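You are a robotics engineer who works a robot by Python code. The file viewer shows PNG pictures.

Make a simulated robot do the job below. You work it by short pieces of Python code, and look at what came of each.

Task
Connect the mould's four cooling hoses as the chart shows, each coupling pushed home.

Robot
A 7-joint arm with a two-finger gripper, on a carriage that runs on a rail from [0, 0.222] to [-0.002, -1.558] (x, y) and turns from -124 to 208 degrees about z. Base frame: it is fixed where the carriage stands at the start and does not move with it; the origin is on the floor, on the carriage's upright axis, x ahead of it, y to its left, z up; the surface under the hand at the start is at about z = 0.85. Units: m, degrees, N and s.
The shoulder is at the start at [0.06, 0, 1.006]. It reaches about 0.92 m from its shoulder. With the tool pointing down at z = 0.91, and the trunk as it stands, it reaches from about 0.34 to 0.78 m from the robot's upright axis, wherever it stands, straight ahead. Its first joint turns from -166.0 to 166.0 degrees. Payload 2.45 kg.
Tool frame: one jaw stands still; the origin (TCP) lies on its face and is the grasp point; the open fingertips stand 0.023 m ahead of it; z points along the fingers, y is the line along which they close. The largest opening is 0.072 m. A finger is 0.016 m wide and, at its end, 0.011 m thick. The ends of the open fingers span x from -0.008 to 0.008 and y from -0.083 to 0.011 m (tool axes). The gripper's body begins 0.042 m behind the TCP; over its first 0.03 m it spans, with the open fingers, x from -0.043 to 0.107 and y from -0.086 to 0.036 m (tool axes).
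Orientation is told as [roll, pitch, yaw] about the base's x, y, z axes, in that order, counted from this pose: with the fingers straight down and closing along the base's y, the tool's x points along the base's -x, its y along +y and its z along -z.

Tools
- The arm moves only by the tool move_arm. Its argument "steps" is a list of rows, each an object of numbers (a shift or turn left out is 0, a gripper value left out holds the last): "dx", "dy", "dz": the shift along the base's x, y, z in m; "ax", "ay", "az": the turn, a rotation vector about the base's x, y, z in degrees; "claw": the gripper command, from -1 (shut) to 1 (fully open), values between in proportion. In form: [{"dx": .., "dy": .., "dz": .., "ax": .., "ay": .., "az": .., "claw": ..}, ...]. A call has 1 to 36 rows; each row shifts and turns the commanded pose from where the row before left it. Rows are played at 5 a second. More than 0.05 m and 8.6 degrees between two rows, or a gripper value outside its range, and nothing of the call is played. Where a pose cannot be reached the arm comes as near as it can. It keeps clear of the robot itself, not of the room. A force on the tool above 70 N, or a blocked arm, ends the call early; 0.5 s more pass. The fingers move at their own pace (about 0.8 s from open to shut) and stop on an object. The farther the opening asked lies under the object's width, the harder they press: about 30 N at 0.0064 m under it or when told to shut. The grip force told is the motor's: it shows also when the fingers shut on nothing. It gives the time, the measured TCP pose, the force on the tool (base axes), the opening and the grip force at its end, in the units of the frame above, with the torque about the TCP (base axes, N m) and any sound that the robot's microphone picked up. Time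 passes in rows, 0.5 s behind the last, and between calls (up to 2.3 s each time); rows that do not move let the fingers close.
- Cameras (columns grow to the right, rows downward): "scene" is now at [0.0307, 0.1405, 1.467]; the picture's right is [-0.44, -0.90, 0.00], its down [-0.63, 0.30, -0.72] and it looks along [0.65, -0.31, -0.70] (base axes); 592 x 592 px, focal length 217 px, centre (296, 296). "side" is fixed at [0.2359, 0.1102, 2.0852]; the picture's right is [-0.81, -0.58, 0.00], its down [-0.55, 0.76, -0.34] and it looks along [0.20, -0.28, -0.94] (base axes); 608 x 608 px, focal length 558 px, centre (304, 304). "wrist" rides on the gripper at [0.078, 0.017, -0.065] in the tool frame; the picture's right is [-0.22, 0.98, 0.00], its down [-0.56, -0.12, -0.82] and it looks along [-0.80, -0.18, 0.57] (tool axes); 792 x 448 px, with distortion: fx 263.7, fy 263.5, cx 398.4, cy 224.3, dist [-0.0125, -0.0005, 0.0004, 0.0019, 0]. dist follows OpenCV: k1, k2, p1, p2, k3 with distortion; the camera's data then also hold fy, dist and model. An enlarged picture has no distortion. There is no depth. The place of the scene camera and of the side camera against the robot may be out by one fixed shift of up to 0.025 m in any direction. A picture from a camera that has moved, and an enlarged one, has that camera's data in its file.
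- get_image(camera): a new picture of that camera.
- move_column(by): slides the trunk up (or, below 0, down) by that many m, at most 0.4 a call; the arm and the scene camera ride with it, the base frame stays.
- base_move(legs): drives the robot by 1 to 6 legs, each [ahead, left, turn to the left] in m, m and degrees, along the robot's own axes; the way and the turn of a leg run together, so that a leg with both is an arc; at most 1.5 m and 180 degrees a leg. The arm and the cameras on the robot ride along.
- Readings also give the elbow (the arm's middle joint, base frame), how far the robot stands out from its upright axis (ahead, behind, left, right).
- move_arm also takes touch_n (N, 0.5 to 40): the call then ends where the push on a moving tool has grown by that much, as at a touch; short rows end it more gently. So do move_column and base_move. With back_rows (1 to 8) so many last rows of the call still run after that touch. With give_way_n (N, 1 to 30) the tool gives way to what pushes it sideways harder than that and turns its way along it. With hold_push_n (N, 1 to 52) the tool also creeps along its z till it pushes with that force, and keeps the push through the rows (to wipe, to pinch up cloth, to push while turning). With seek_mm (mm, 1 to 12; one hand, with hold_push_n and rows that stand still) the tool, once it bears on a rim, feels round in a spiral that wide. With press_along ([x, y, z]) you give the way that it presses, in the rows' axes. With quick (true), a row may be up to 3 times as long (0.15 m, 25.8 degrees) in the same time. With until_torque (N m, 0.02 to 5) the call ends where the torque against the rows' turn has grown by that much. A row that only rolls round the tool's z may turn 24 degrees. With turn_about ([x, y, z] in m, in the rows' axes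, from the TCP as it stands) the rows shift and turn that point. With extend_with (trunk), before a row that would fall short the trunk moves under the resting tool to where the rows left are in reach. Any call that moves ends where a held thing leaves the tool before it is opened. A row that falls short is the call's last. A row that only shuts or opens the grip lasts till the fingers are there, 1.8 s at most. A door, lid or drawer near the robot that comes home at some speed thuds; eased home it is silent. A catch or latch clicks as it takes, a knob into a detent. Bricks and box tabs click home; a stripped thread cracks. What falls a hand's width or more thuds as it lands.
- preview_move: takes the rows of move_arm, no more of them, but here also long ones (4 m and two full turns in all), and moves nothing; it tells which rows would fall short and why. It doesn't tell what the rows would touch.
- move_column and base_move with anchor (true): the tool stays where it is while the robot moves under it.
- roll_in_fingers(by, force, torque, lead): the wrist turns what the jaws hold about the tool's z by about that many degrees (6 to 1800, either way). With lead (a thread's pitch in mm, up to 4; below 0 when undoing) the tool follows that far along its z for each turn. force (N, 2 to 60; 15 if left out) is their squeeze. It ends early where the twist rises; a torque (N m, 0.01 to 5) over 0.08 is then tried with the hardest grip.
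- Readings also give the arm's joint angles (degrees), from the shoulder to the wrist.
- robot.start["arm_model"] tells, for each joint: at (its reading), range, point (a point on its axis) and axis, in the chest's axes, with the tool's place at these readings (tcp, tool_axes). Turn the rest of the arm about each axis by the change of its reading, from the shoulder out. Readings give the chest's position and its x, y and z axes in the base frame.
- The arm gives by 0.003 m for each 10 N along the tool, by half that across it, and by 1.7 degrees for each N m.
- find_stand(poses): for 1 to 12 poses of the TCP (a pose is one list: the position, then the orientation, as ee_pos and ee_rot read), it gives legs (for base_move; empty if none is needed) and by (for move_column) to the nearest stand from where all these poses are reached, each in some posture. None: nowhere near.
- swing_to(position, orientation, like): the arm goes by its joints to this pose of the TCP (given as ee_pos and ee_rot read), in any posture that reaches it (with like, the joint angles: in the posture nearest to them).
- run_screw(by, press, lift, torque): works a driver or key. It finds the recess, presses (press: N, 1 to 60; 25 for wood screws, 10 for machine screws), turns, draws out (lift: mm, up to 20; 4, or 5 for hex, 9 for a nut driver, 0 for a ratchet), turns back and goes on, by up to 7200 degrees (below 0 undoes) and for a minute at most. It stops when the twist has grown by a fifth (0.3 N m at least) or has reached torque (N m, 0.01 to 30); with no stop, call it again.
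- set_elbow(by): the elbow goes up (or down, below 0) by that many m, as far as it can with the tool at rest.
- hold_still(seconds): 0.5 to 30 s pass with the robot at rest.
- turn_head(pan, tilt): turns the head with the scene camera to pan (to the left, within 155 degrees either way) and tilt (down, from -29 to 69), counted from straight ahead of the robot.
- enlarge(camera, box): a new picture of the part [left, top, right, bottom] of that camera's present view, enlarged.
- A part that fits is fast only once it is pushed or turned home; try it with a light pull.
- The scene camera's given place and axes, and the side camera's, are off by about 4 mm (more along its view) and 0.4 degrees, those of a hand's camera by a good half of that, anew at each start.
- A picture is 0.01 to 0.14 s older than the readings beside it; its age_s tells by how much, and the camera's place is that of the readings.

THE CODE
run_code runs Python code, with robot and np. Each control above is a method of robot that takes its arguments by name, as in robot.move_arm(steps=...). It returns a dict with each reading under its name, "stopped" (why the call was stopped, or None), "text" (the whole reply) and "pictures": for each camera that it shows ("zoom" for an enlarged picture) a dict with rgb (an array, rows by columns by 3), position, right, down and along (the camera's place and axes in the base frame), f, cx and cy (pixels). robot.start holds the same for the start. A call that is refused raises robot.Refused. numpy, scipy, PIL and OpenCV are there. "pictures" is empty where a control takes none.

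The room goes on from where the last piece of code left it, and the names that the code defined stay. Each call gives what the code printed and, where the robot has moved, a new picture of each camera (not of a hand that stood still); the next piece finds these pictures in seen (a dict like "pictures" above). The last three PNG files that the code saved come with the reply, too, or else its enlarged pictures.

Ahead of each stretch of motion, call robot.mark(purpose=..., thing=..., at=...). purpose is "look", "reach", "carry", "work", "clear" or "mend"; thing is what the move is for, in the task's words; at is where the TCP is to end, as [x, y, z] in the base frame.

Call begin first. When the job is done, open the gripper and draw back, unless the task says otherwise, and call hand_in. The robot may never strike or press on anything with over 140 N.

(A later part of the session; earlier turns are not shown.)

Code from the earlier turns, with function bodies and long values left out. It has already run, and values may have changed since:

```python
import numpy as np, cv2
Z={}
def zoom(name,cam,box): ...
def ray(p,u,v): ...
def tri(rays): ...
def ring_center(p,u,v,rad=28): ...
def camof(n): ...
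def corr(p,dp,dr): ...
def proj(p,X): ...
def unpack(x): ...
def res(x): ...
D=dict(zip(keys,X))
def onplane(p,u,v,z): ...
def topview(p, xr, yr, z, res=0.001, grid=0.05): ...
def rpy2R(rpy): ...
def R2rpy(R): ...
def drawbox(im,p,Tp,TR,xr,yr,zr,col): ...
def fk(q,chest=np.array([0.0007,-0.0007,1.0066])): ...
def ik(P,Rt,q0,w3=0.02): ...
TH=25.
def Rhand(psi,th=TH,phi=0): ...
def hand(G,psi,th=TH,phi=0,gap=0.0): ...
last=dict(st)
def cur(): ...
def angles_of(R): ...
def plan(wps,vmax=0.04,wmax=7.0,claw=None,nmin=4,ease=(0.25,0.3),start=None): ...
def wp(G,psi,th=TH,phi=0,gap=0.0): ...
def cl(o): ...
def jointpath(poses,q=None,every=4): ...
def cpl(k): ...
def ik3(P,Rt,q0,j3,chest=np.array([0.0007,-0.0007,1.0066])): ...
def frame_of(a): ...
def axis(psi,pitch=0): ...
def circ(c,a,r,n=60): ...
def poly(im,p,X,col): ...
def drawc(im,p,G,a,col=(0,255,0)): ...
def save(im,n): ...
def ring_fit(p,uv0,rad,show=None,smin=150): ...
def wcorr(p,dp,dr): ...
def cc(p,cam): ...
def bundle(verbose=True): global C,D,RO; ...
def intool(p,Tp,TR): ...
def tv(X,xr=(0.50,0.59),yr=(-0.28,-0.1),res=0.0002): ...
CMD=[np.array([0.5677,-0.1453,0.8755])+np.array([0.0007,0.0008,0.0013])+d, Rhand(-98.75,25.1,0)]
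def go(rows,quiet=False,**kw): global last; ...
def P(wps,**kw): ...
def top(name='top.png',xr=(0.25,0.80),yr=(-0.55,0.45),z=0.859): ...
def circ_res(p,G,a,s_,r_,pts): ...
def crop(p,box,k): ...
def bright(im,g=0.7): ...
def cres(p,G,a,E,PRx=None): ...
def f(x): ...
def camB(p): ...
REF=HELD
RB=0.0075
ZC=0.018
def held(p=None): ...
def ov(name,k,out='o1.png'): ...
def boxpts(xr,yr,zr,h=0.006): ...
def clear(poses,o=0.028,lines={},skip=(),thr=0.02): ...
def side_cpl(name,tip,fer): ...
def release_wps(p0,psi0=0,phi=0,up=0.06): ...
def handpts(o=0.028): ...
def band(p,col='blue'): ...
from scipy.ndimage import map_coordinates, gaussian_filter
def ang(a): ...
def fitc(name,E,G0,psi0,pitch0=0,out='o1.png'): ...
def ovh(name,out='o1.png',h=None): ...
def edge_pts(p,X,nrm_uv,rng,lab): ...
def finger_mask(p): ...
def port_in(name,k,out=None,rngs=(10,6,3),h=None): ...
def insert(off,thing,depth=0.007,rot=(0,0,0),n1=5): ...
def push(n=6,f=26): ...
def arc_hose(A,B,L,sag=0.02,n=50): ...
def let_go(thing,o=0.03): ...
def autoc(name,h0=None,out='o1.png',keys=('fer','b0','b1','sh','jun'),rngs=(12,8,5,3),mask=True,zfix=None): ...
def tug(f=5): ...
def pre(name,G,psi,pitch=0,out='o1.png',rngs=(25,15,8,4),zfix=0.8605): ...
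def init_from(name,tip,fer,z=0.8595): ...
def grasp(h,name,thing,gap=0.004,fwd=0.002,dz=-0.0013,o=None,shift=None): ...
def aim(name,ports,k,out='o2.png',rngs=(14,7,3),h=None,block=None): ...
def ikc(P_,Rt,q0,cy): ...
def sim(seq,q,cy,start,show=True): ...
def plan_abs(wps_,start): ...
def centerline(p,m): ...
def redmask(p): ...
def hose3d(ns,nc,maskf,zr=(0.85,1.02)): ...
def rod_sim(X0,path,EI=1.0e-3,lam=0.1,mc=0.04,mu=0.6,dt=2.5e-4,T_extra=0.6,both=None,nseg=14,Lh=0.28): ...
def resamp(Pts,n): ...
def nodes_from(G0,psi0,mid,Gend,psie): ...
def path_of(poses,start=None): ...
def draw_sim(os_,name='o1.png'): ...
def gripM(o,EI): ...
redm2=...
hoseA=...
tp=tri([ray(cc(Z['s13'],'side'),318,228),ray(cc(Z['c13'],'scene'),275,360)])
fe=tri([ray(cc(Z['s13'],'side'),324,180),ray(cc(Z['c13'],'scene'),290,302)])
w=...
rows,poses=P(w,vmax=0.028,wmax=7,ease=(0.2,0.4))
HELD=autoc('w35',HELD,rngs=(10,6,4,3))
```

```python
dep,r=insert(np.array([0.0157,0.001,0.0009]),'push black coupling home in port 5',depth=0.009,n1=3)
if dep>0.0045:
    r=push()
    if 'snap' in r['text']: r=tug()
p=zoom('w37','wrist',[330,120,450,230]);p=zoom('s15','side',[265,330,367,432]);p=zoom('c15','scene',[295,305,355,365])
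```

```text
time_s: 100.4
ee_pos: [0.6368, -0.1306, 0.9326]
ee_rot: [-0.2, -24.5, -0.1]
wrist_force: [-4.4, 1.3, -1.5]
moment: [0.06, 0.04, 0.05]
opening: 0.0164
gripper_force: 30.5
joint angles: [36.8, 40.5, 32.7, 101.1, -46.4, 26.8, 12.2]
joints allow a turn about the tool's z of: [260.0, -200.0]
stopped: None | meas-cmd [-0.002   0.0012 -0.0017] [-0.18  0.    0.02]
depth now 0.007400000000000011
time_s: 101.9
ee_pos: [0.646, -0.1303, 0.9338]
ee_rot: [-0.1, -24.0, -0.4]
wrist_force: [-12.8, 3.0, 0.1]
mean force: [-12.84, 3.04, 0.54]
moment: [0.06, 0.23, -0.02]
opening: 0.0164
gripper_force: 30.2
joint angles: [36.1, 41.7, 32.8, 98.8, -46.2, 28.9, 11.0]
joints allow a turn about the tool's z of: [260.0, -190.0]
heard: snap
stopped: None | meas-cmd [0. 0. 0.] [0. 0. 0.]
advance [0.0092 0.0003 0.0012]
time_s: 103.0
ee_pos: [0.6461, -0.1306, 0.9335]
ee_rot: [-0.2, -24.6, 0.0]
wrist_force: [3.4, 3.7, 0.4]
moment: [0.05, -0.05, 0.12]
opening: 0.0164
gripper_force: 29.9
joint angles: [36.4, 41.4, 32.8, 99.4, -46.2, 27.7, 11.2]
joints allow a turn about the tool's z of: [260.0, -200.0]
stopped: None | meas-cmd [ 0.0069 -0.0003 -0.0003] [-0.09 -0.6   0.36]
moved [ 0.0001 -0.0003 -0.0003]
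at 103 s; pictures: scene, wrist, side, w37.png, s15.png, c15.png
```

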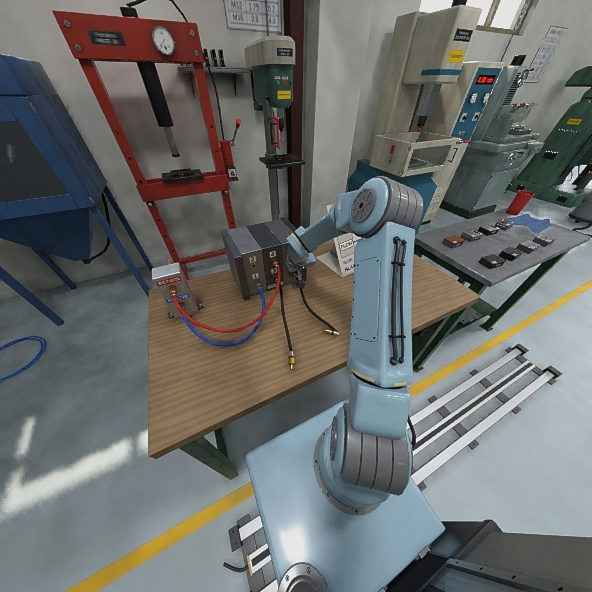

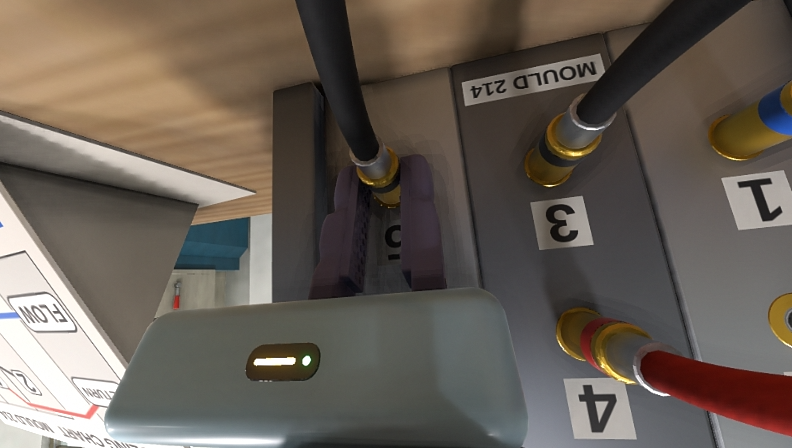

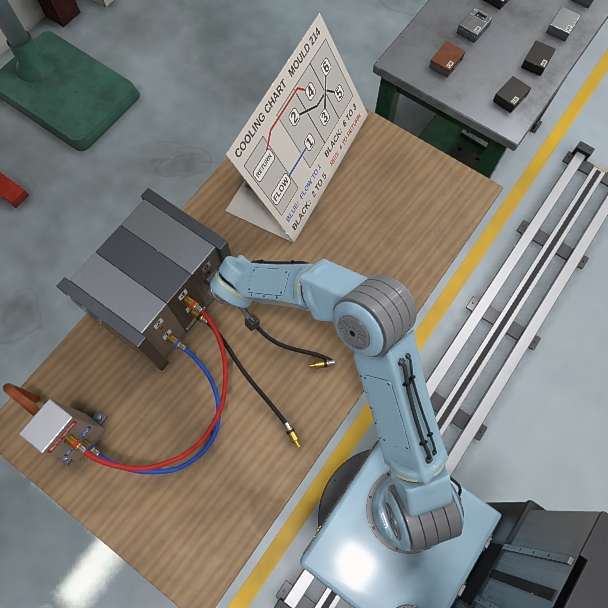

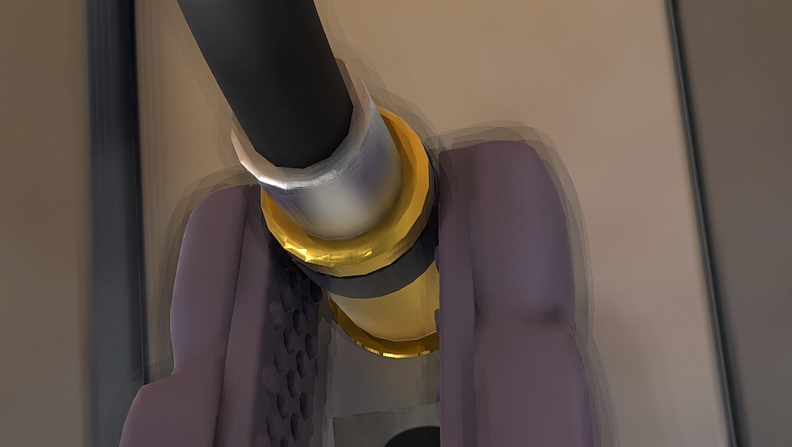

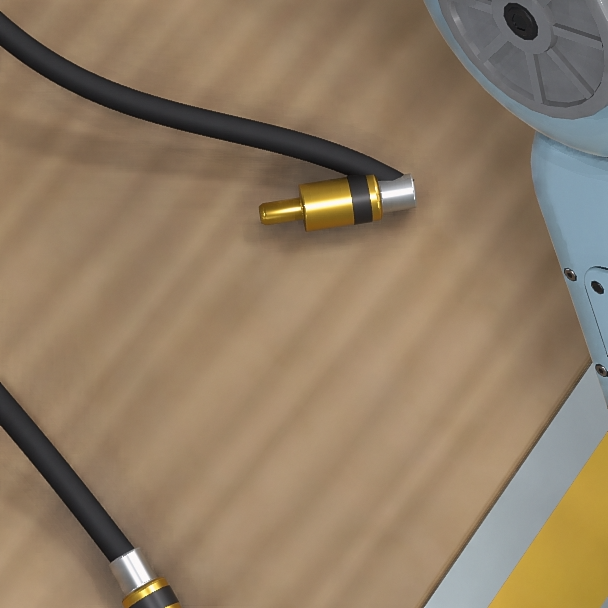

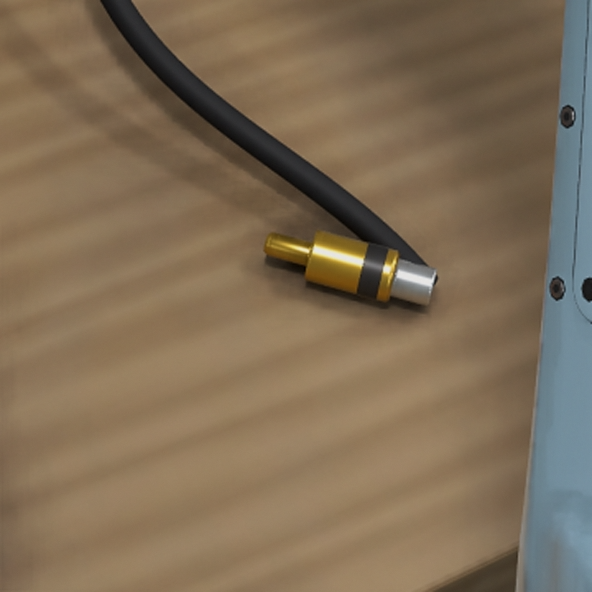

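```python
a_=cc(Z['s15'],'side');b_=cc(Z['c15'],'scene')
tp=tri([ray(a_,261,214),ray(b_,266,245)]);fe=tri([ray(a_,413,190),ray(b_,433,286)]);print(tp,fe)
G,psi,L=side_cpl('s15',(260,214),(413,190));print(G,psi,L)
a=axis(psi);left=np.array([-a[1],a[0],0])
for uv in[(380,172),(350,160),(300,143),(250,131),(200,121),(150,110),(100,95),(50,68)]:
    X=np.array([onplane(a_,*uv,z) for z in np.arange(0.85,0.93,0.001)]);q=proj(b_,X)
    g=cv2.GaussianBlur(cv2.cvtColor(b_['rgb'],cv2.COLOR_RGB2GRAY),(0,0),4).astype(float);v=map_coordinates(g,[q[:,1],q[:,0]],order=1,cval=255)
    zc=np.arange(0.85,0.93,0.001)[v<v.min()+8].mean();P_=onplane(a_,*uv,zc);print(uv,P_.round(4),'s',((P_-G)@a).round(4),'left',((P_-G)@left).round(4))
im=topview(a_,(0.33,0.47),(-0.22,-0.08),0.86,0.0002,0.01)
def foot(im,Gp,ps,o,gap,xr,yr,res,rb=0.0075):
    R=Rhand(ps);Tp=np.array(Gp)-R@np.array([0,-rb-gap,ZC])
    for ys in((0,0.011),(-o,-o-0.011)):
        cs=np.array([[-.008,ys[0],.023],[.008,ys[0],.023],[.008,ys[1],.023],[-.008,ys[1],.023]]);W=Tp+cs@R.T
        cv2.polylines(im,[np.stack([(yr[1]-W[:,1])/res,(xr[1]-W[:,0])/res],-1).astype(np.int32)],True,(0,255,255),1)
foot(im,G+0.0255*a,psi,0.018,0.006,(0.33,0.47),(-0.22,-0.08),0.0002,rb=0.0044);save(im,'o1.png')
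```

```text
(array([ 0.4004, -0.1264,  0.8584]), [np.float64(3.3804985217380246e-06), np.float64(3.380498522031312e-06)]) (array([ 0.359 , -0.1664,  0.8618]), [np.float64(0.00032593373606969346), np.float64(0.00032593373606961464)])
[ 0.377  -0.1491  0.86  ] 44.69436758900386 0.05784747487514491
(380, 172) [ 0.3725 -0.1633  0.8675] s -0.0132 left -0.0069
(350, 160) [ 0.3853 -0.1629  0.8575] s -0.0038 left -0.0157
(300, 143) [ 0.4048 -0.158   0.8545] s 0.0135 left -0.0259
(250, 131) [ 0.4222 -0.15    0.8585] s 0.0315 left -0.0324
(200, 121) [ 0.439  -0.1412  0.863 ] s 0.0496 left -0.038
(150, 110) [ 0.4559 -0.1327  0.868 ] s 0.0676 left -0.0438
(100, 95) [ 0.4732 -0.1252  0.8745] s 0.0852 left -0.0507
(50, 68) [ 0.4941 -0.1222  0.877 ] s 0.1021 left -0.0633
at 103 s; pictures: o1.png
```

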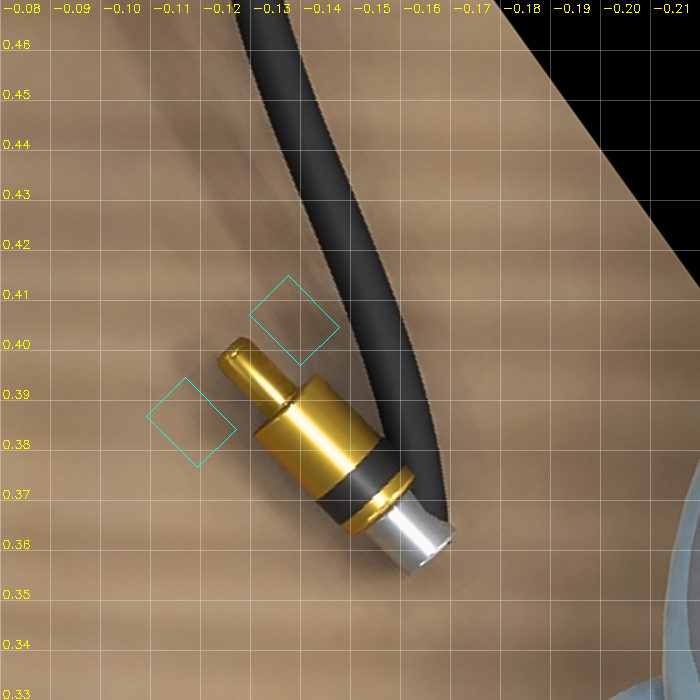

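```python
Gc=G.copy();Gc[2]=0.8595;psc=psi
Gn=Gc+0.031*axis(psc)
p0=cur()[0].copy()
wps=release_wps(p0,up=0.045)+[wp((0.50,-0.14,0.965),22),wp(Gn+[0,0,0.04],psc,gap=0.003)]
rows,poses=plan(wps,vmax=0.04,wmax=7,ease=(0.3,0.35),start=(p0,Rhand(0)))
hoseB=resamp(np.array([D['5'],D['5']-[0.043,0,0],(0.56,-0.128,0.90),(0.494,-0.122,0.877),(0.456,-0.133,0.868),(0.405,-0.158,0.857),(0.36,-0.166,0.86)]),60)
print(len(rows));jointpath(poses);clear(poses,0.027,{'red':(redm2,0.005),'A':(hoseA,0.006),'B':(hoseB,0.005)})
piv=Gc-0.025*axis(psc)
pv=[hand(Gn,psc)]+[hand(piv+0.056*axis(psc+d_),psc+d_) for d_ in(20,40,62)]+[hand(piv+0.025*axis(psc+62),psc+62)]
jointpath(pv,jointpath(poses,every=100),every=1);clear(pv,0.02,{'A':(hoseA,0.009),'B':(hoseB,0.005)})
```

```text
11
0 [ 0.642 -0.128  0.941] [ 37.  40.  33. 100. -45.  28.  11.] 0.0
4 [ 0.531 -0.134  0.981] [ 60.  30.  51. 118. -35.  25. -13.] 0.0
8 [ 0.406 -0.129  0.937] [ 83.  35.  66. 136. -35.  21. -43.] 0.0
10 [ 0.386 -0.125  0.916] [ 83.  36.  63. 140. -37.  18. -47.] 0.0
{('body', 'epr'): (0.017, 0), ('box', 'mould'): (0.0123, 0), ('ffix', 'mould'): (0.011, 0), ('ffix', 'B'): (0.0076, 0), ('fmov', 'mould'): (0.011, 0), ('fmov', 'epr'): (0.0116, 0), ('fmov', 'B'): (0.0096, 0)}
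0 [ 0.642 -0.128  0.941] [ 37.  40.  33. 100. -45.  28.  11.] 0.0
10 [ 0.386 -0.125  0.916] [ 83.  36.  63. 140. -37.  18. -47.] 0.0
0 [ 0.388 -0.127  0.876] [ 74.  39.  51. 140. -39.  10. -43.] 0.0
1 [ 0.373 -0.12   0.876] [ 82.  47.  62. 139. -49.  26. -59.] 0.0
2 [ 0.356 -0.118  0.876] [ 85.  53.  69. 137. -55.  42. -79.] 0.0
3 [ 0.338 -0.122  0.876] [  85.   57.   72.  135.  -60.   57. -101.] 0.0
4 [ 0.347 -0.152  0.876] [  86.   57.   70.  130.  -59.   61. -109.] 0.0
{('ffix', 'table'): (0.0006, 4), ('ffix', 'B'): (0.0115, 4), ('fmov', 'table'): (0.0006, 4), ('fmov', 'B'): (-0.0005, 0)}
at 103 s; pictures: none, as the robot has not moved
```

```python
let_go('black coupling in port 5',o=0.027)
CMD[1]=Rhand(0,24.7,0)
rows,poses=P(wps,vmax=0.04,wmax=7,ease=(0.3,0.35),claw=lambda t:cl(0.027 if t<0.4 else 0.018))
robot.mark(purpose='mend',thing='folded coupling of the second black hose',at=hand(Gn,psc)[0].tolist())
r=go(rows)
p=zoom('w38','wrist',[270,0,460,170]);h=pre('w38',Gc,psc,zfix=None)
p=zoom('c16','scene',[295,300,355,360])
```

```text
time_s: 103.8
ee_pos: [0.6442, -0.1305, 0.9315]
ee_rot: [-0.2, -24.6, 0.0]
wrist_force: [0.0, 1.0, 0.7]
moment: [0.03, 0.02, 0.03]
opening: 0.0271
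gripper_force: 0.0
joint angles: [36.4, 41.4, 32.8, 99.6, -46.2, 27.5, 11.3]
joints allow a turn about the tool's z of: [260.0, -200.0]
stopped: None | meas-cmd [-0.0019  0.0001 -0.002 ] [0. 0. 0.]
time_s: 106.5
ee_pos: [0.3857, -0.1245, 0.9158]
ee_rot: [-0.3, -25.2, 44.7]
wrist_force: [0.3, -0.7, 0.2]
moment: [0.04, 0.01, 0.0]
opening: 0.0184
gripper_force: 0.1
joint angles: [84.9, 38.6, 66.2, 140.0, -46.1, 19.7, -37.8]
joints allow a turn about the tool's z of: [320.0, -150.0]
stopped: None | meas-cmd [-0.0006  0.0006 -0.    ] [-0.05 -0.33 -0.12]
w38 med 0.49 n 148 G [ 0.3779 -0.1457  0.8594] | vs reference: world [-0.0171 -0.0205 -0.042 ] along -0.0268 ang [0.8 0.4]
at 106 s; pictures: scene, wrist, side, w38.png, o1.png, c16.png
```

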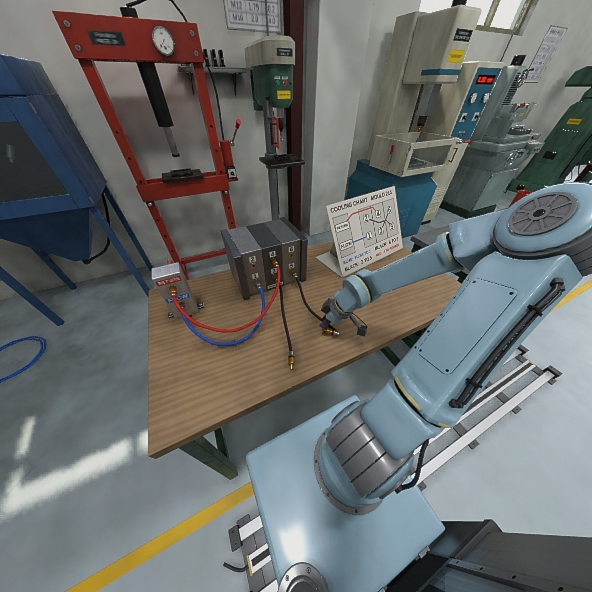

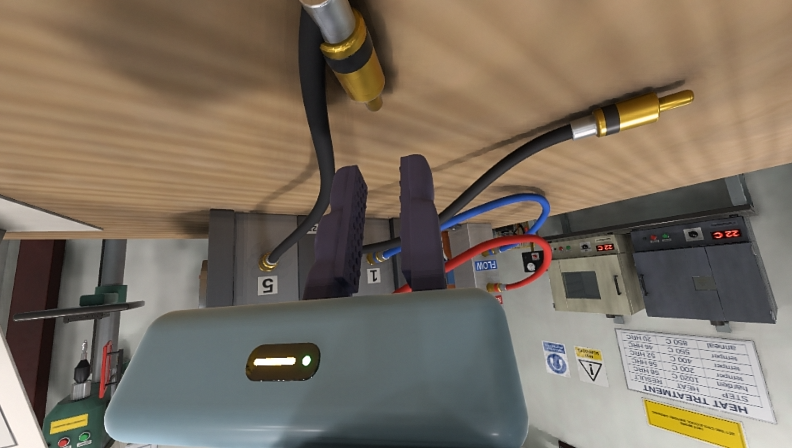

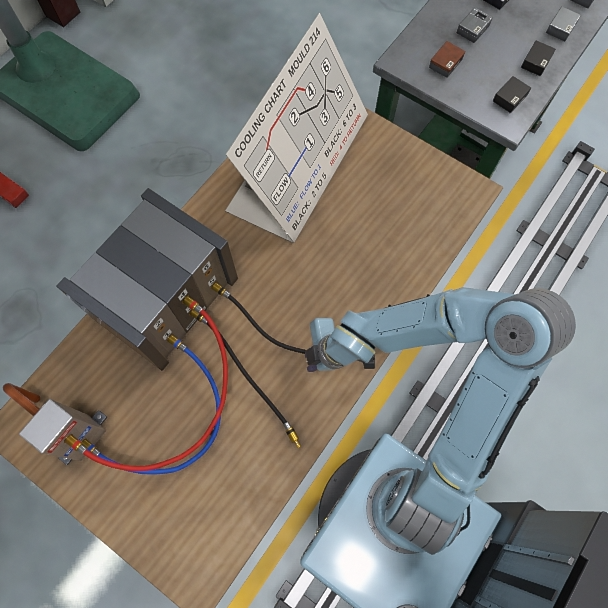

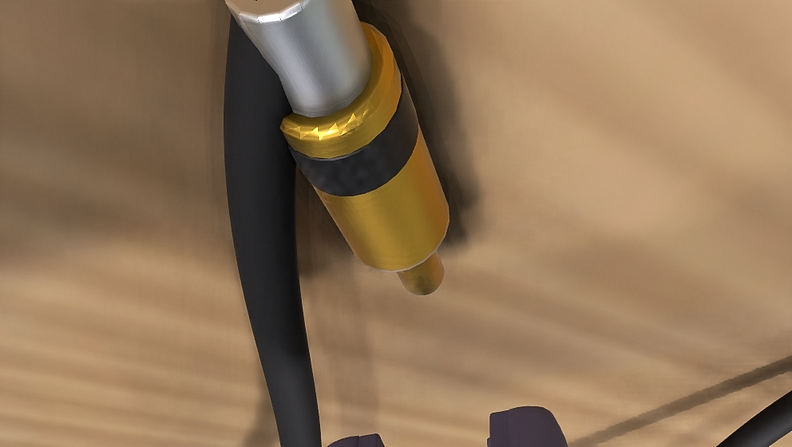

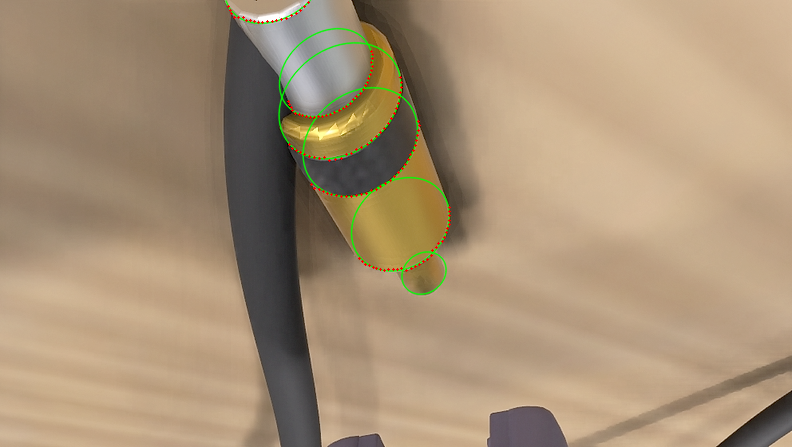

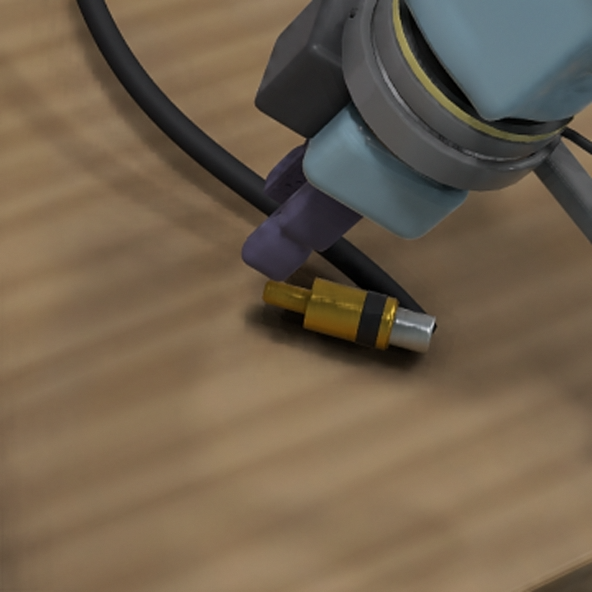

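```python
ps_c=angles_of(CMD[1])[0]+0.5;a=axis(ps_c);left=np.array([-a[1],a[0],0])
Gcmd=CMD[0]+CMD[1]@np.array([0,-RB,ZC])
Gt=Gcmd+0.005*a+[0,0,-0.0405]
rows,poses=P([wp(Gt+[0,0,0.018],ps_c),wp(Gt,ps_c)],vmax=0.014,ease=(0.2,0.5))
s_=-0.006*left
rows+=[dict(dx=float(s_[0]),dy=float(s_[1]),claw=cl(0.004)),dict(claw=cl(0.004))]
r=go(rows,touch_n=None) if False else go(rows)
if 0.005<last['opening']<0.0095 and abs(last['wrist_force'][2])<5:
    Gn_=CMD[0]+CMD[1]@np.array([0,-0.004,ZC]);piv=Gn_-0.0565*a
    def nip(ps,dz=0): 
        R=Rhand(ps);return (piv+0.0565*axis(ps)+[0,0,dz]-R@np.array([0,-0.004,ZC]),ps,TH,0)
    rows,poses=P([nip(ps_c+15,0.001),nip(ps_c+31,0.001),nip(ps_c+47,0.001),nip(ps_c+62)],vmax=0.02,wmax=7)
    r=go(rows+[dict(claw=cl(0.028))])
p=zoom('w39','wrist',[250,60,490,260]);p=zoom('c17','scene',[295,305,365,375])
```

```text
time_s: 107.9
ee_pos: [0.393, -0.1258, 0.8761]
ee_rot: [-0.2, -25.2, 45.2]
wrist_force: [1.3, 0.7, -0.3]
moment: [-0.02, 0.04, -0.01]
opening: 0.0084
gripper_force: 22.9
joint angles: [75.1, 40.5, 53.4, 139.6, -49.4, 11.2, -33.5]
joints allow a turn about the tool's z of: [330.0, -160.0]
stopped: None | meas-cmd [-0.001   0.0001  0.0008] [ 0.01 -0.27 -0.08]
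time_s: 110.9
ee_pos: [0.3438, -0.1179, 0.8752]
ee_rot: [-0.1, -24.9, 107.4]
wrist_force: [-0.8, 0.6, 0.4]
moment: [0.06, 0.06, -0.02]
opening: 0.0284
gripper_force: 0.1
joint angles: [83.2, 57.0, 71.1, 134.2, -60.0, 56.8, -100.9]
joints allow a turn about the tool's z of: [360.0, -80.0]
stopped: None | meas-cmd [-0.0003  0.     -0.0001] [-0.07 -0.12  0.16]
at 111 s; pictures: scene, wrist, side, w39.png, c17.png
```

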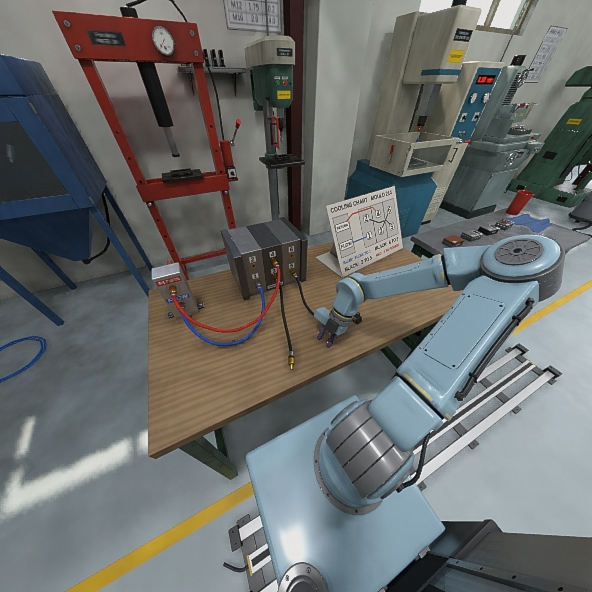

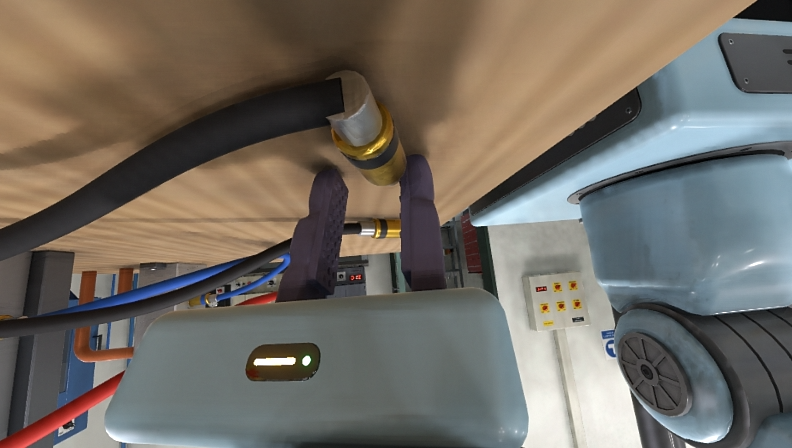

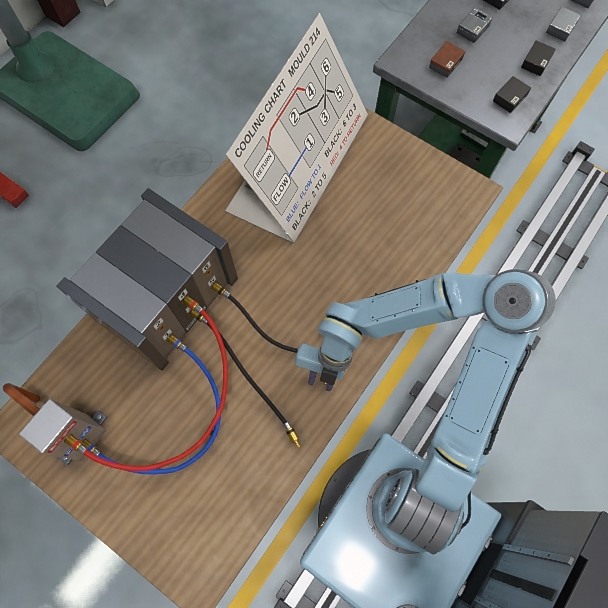

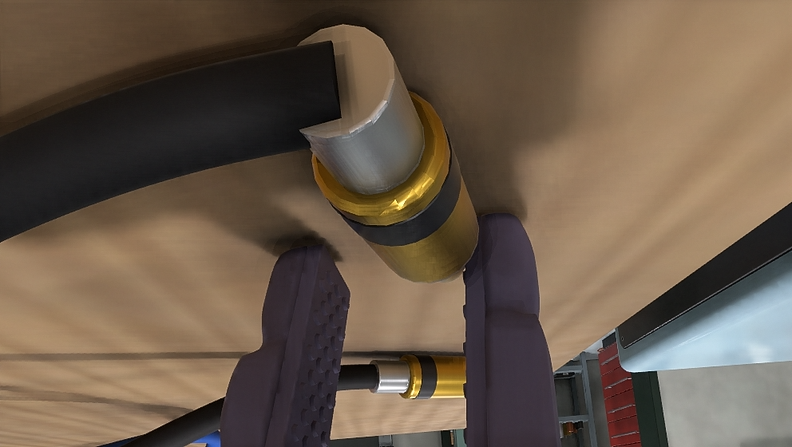

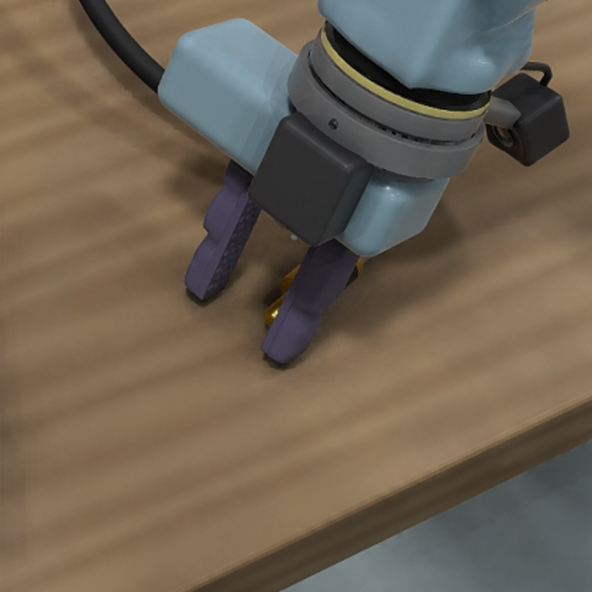

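```python
pc=cc(Z['w39'],'wrist');B=camB(pc);ar=B@REF[1];ty=cur()[1][:,1]
G0=pc['position']+B@REF[0]-0.031*ar+0.003*ty
h=pre('w39',G0,ang(ar)[0],zfix=None,rngs=(14,8,5,3))
d=B@(h[0]-REF[0]);print('lateral',d@ty)
```

```text
w39 med 0.47 n 147 G [ 0.355  -0.1437  0.8615] | vs reference: world [ 0.0054 -0.0334  0.0003] along -0.0335 ang [-0.96  0.26]
lateral 0.004837647874941501
at 111 s; pictures: o1.png
```

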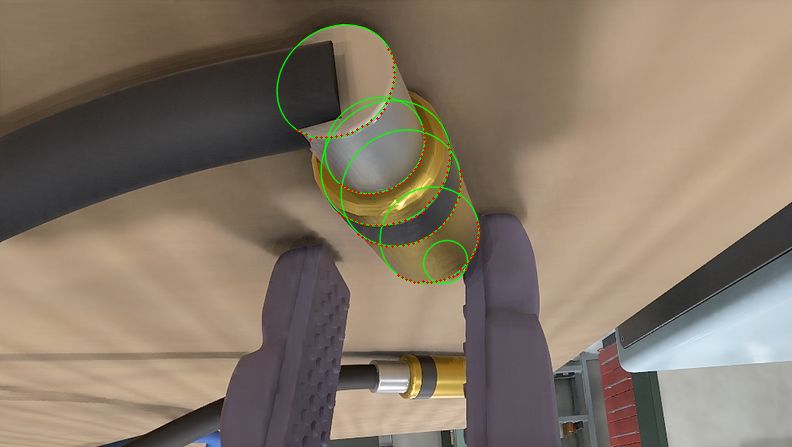

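```python
Gw=pc['position']+B@h[0];aw=axis(ang(B@h[1])[0]);lw=np.array([-aw[1],aw[0],0])
ss=[]
for uv in[(300,97),(250,110),(150,138),(50,172),(5,192)]:
    X=onplane(pc,*uv,Gw[2]-0.002);ss.append(((X-Gw)@aw,(X-Gw)@lw));print(uv,np.round(ss[-1],4))
ps_c=angles_of(CMD[1])[0]-0.9;a=axis(ps_c);left=np.array([-a[1],a[0],0])
Gt=CMD[0]+CMD[1]@np.array([0,-RB,ZC])+d+0.0005*a;Gt[2]=(CMD[0]+CMD[1]@np.array([0,-RB,ZC]))[2]
s_at=np.interp(0.028,[-x[1] for x in ss],[x[0] for x in ss]);print('hose centre at the finger corner: s',s_at)
if s_at<-0.015:
    rows,poses=P([wp(Gt+0.031*a,ps_c,gap=0.0045),wp(Gt+0.016*a,ps_c,gap=0.005),wp(Gt,ps_c,gap=0.005)],vmax=0.011,ease=(0.2,0.4))
    s_=-0.0035*left
    rows+=[dict(dx=float(s_[0]),dy=float(s_[1]),claw=-1),dict(claw=-1),dict(claw=-1)]
    robot.mark(purpose='reach',thing='other coupling of the second black hose',at=hand(Gt,ps_c)[0].tolist())
    r=go(rows)
    p=zoom('w40','wrist',[330,120,450,230]);HELD=autoc('w40',(REF[0]+0.001*REF[1],REF[1]),rngs=(14,8,5,3))
```

```text
(300, 97) [-0.0209 -0.0056]
(250, 110) [-0.0205 -0.012 ]
(150, 138) [-0.0193 -0.026 ]
(50, 172) [-0.0168 -0.0426]
(5, 192) [-0.0146 -0.052 ]
hose centre at the finger corner: s -0.018996676345610718
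time_s: 112.5
ee_pos: [0.3476, -0.1513, 0.8757]
ee_rot: [-0.1, -25.0, 106.3]
wrist_force: [0.5, 0.2, 1.3]
mean force: [-0.45, 0.07, 0.56]
moment: [-0.01, 0.0, 0.03]
opening: 0.0168
gripper_force: 30.0
joint angles: [86.1, 58.1, 70.8, 130.3, -60.4, 61.2, -106.9]
joints allow a turn about the tool's z of: [360.0, -70.0]
stopped: None | meas-cmd [-0.0002 -0.0001  0.0004] [ 0.03 -0.09 -0.04]
w40 med 0.46 n 100 G [ 0.3537 -0.1437  0.8617] | vs reference: world [ 0.0004 -0.0009  0.0001] along -0.001 ang [0.08 0.07]
at 113 s; pictures: scene, wrist, side, w40.png, o1.png
```

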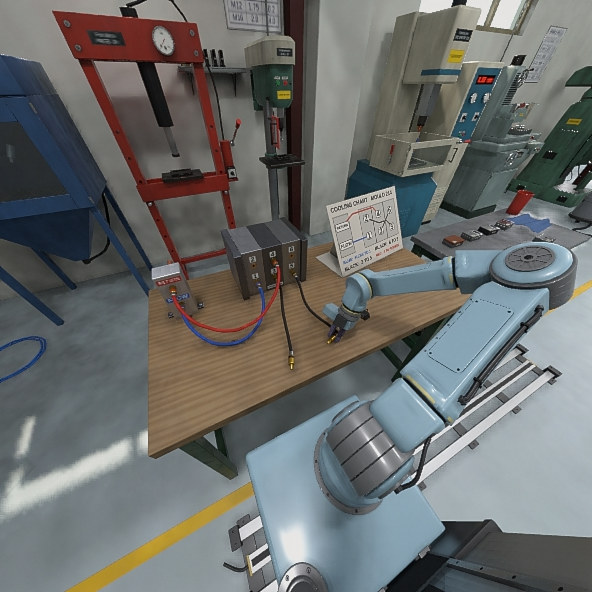

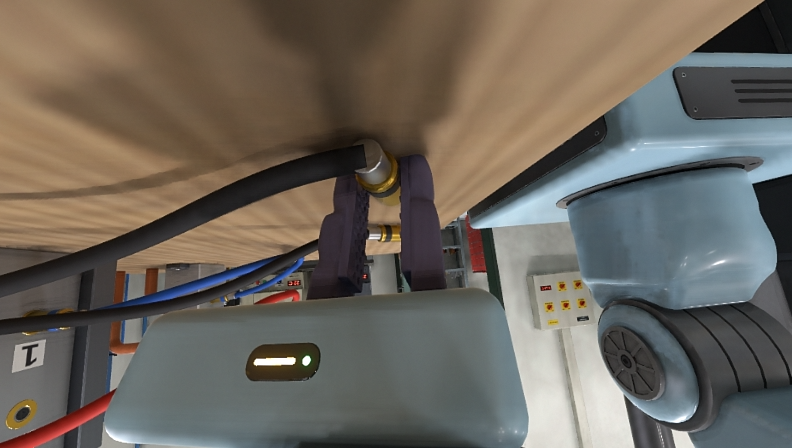

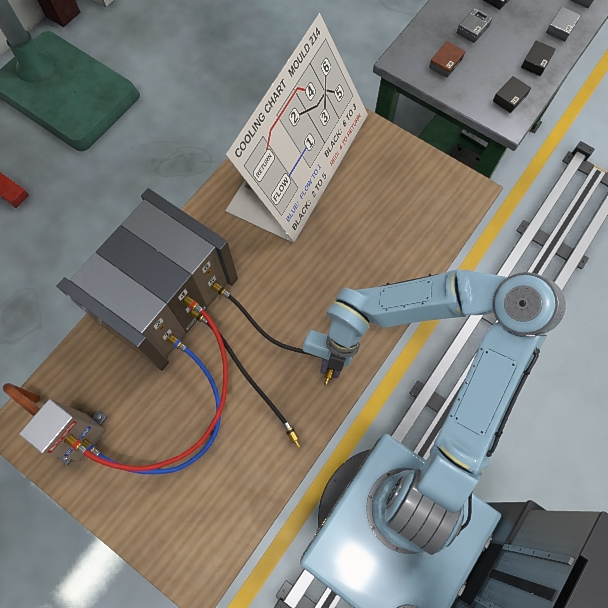

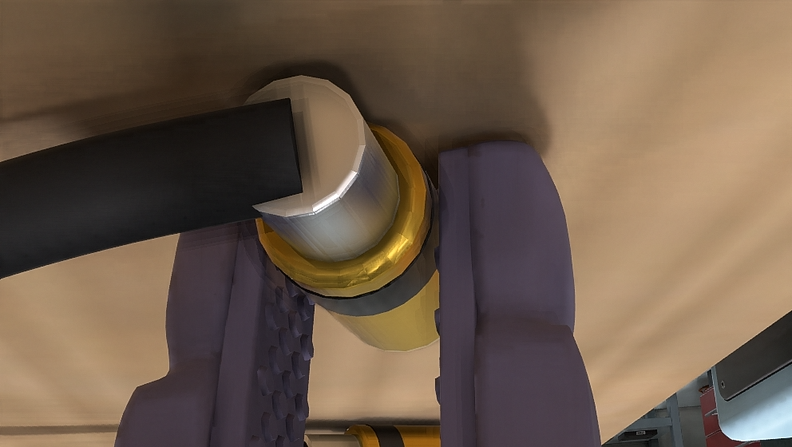

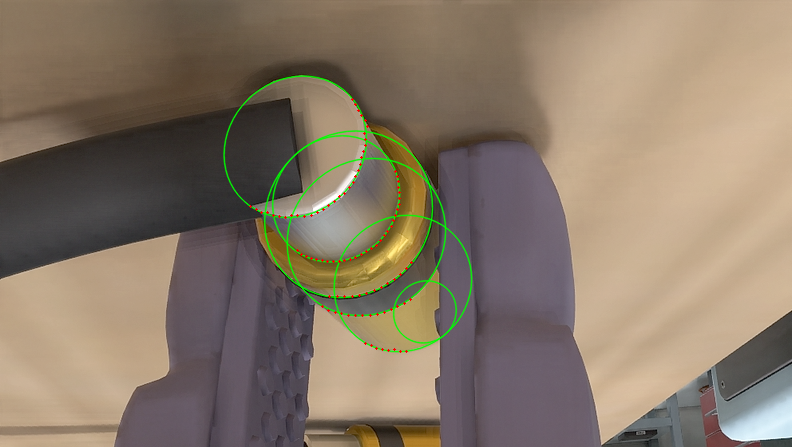

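```python
w=[wp((0.366,-0.135,0.888),102),wp((0.43,-0.062,0.975),84),wp((0.52,0.002,1.015),44),wp((0.588,0.0105,1.0),7),wp((0.623,0.0098,0.9905),-0.2)]
rows,poses=P(w,vmax=0.03,wmax=6.5,ease=(0.2,0.35));print(len(rows));jointpath(poses)
clear(poses,0.017,{'red':(redm2,0.005),'A':(hoseA,0.006)},thr=0.03)
print([round(float(np.linalg.norm(g-0.025*a_-(D['5']-[0.043,0,0]))),3) for g,a_ in path_of(poses)])
pv=robot.preview_move(steps=rows)['text'];print(pv)
if 'every row is in reach' in pv:
    robot.mark(purpose='carry',thing='second black hose coupling to port 2',at=hand((0.654,0.0094,0.991),0)[0].tolist())
    r=go(rows)
    p=zoom('w41','wrist',[330,120,450,230]);HELD=autoc('w41',HELD,rngs=(10,6,4,3))
    off1,an=port_in('w41','2','o1.png',rngs=(14,7,3))
    top()
```

```text
24
0 [ 0.35 -0.15  0.88] [  86.   57.   71.  130.  -59.   61. -107.] 0.0
4 [ 0.387 -0.113  0.951] [  83.   45.   75.  128.  -41.   57. -102.] 0.0
8 [ 0.447 -0.044  1.008] [ 73.  32.  73. 124. -22.  47. -83.] 0.0
12 [ 0.5   -0.002  1.031] [ 56.  22.  58. 120.  -9.  36. -60.] 0.0
16 [0.543 0.013 1.026] [ 30.  19.  34. 117.  -9.  28. -29.] 0.0
20 [0.593 0.017 1.013] [  8.  23.  12. 110. -17.  27.   0.] 0.0
23 [0.615 0.017 1.007] [  4.  26.   8. 106. -18.  28.   5.] 0.0
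{('ffix', 'table'): (0.0045, 0), ('fmov', 'table'): (0.0045, 0)}
[0.275, 0.272, 0.266, 0.255, 0.243, 0.232, 0.224, 0.218, 0.212, 0.209, 0.207, 0.207, 0.206, 0.205, 0.202, 0.199, 0.197, 0.194, 0.191, 0.187, 0.182, 0.177, 0.173, 0.171, 0.17]
every row is in reach
time_s: 117.7
ee_pos: [0.614, 0.0172, 1.0057]
ee_rot: [0.2, -25.1, -0.2]
wrist_force: [-0.9, 1.1, -0.7]
moment: [0.01, 0.05, -0.02]
opening: 0.0163
gripper_force: 30.3
joint angles: [18.1, 27.8, 27.3, 106.0, -40.2, 31.1, 22.2]
joints allow a turn about the tool's z of: [260.0, -210.0]
stopped: None | meas-cmd [-0.0014 -0.0001 -0.0011] [ 0.18 -0.1   0.08]
w41 med 0.45 n 101 G [0.618  0.0111 0.9911] | vs reference: world [-0.0019  0.0001  0.0004] along -0.0019 ang [0.19 0.13]
2 n 8 med 0.23 seen-model [ 0.      0.0029 -0.0002] port-tip [ 0.0199  0.0012 -0.0001] heading,pitch [0.07 0.15]
at 118 s; pictures: scene, wrist, side, w41.png, o1.png, top.png
```

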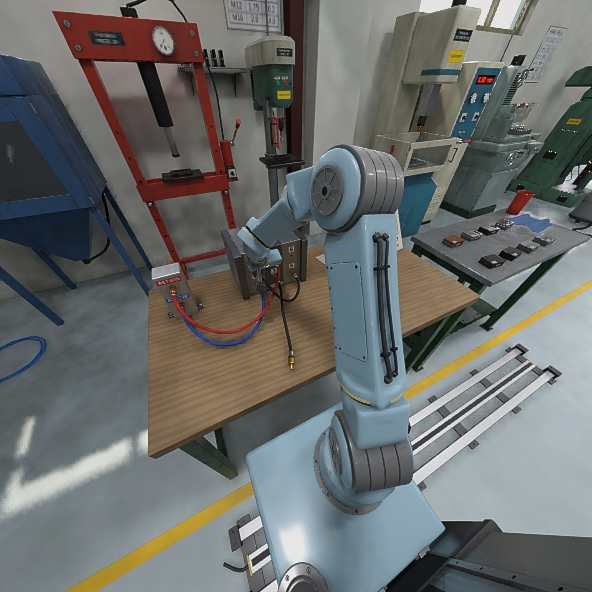

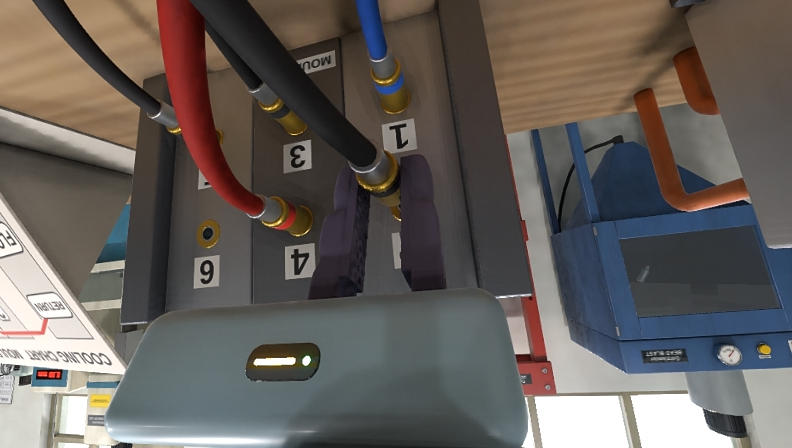

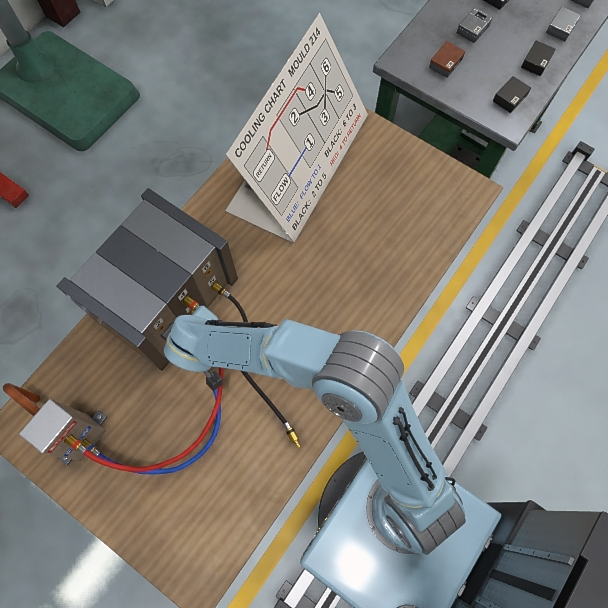

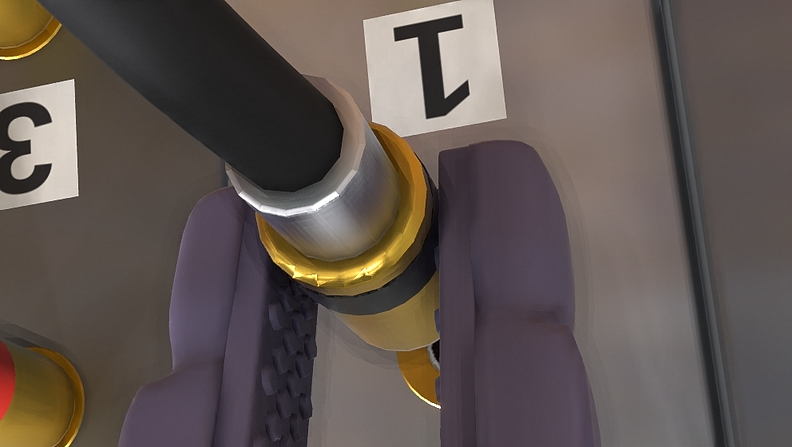

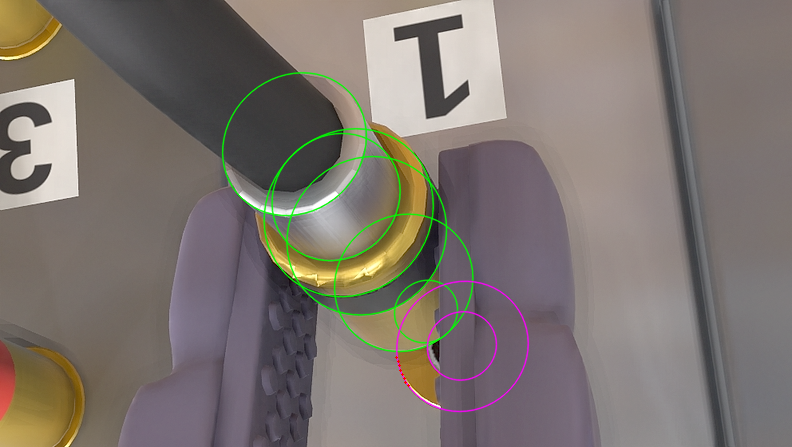

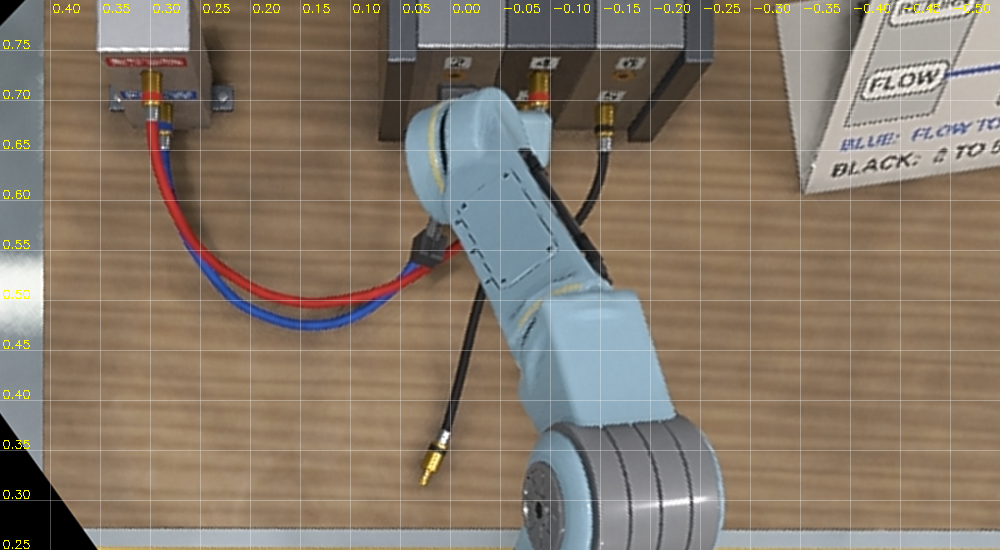

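```python
p=zoom('w42','wrist',[185,80,455,265])
off,an=aim('w42','12346','2',rngs=(10,5,3))
if np.abs(off-off1)[1:].max()<0.001:
    o_=np.r_[off[0],(off[1:]+off1[1:])/2]
    dep,r=insert(o_,'push black coupling home in port 2',depth=0.009,n1=3)
    if dep>0.0045:
        r=push()
        if 'snap' in r['text']: r=tug()
    p=zoom('w43','wrist',[330,120,450,230])
```

```text
cam corr [ 0.0008 -0.0028  0.0003] [ 0.04 -0.05 -0.13] {'1': 36, '2': 3, '3': 24, '4': 39, '6': 47} med 0.21 
port-tip [ 0.019   0.0013 -0.0004] heading,pitch [-0.05  0.2 ]
time_s: 119.7
ee_pos: [0.6402, 0.0194, 1.0062]
ee_rot: [-0.1, -24.6, -0.5]
wrist_force: [-5.2, -1.0, 0.3]
moment: [-0.03, 0.07, -0.09]
opening: 0.0163
gripper_force: 30.3
joint angles: [17.6, 31.4, 28.3, 100.0, -42.3, 35.4, 21.1]
joints allow a turn about the tool's z of: [250.0, -210.0]
stopped: None | meas-cmd [-0.0032  0.0008 -0.0004] [-0.09  0.4  -0.34]
depth now 0.007169736254392101
time_s: 121.3
ee_pos: [0.6488, 0.0194, 1.0061]
ee_rot: [-0.2, -24.2, -0.9]
wrist_force: [-16.8, -1.5, 0.4]
mean force: [-14.14, -1.02, 0.19]
moment: [-0.03, 0.25, -0.16]
opening: 0.0163
gripper_force: 30.1
joint angles: [17.2, 32.6, 28.2, 97.8, -42.4, 37.2, 20.1]
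joints allow a turn about the tool's z of: [250.0, -210.0]
heard: snap
stopped: None | meas-cmd [0. 0. 0.] [0. 0. 0.]
advance [ 0.0086  0.     -0.0001]
time_s: 122.1
ee_pos: [0.6484, 0.0191, 1.0056]
ee_rot: [0.0, -25.1, -0.3]
wrist_force: [8.8, -0.6, -1.1]
moment: [-0.01, -0.06, 0.06]
opening: 0.0163
gripper_force: 29.9
joint angles: [17.4, 32.0, 28.0, 99.0, -42.3, 35.2, 20.8]
joints allow a turn about the tool's z of: [250.0, -210.0]
stopped: None | meas-cmd [ 0.008  -0.0003 -0.0005] [ 0.17 -0.9   0.68]
moved [-0.0004 -0.0003 -0.0005]
at 122 s; pictures: scene, wrist, side, w42.png, o2.png, w43.png
```

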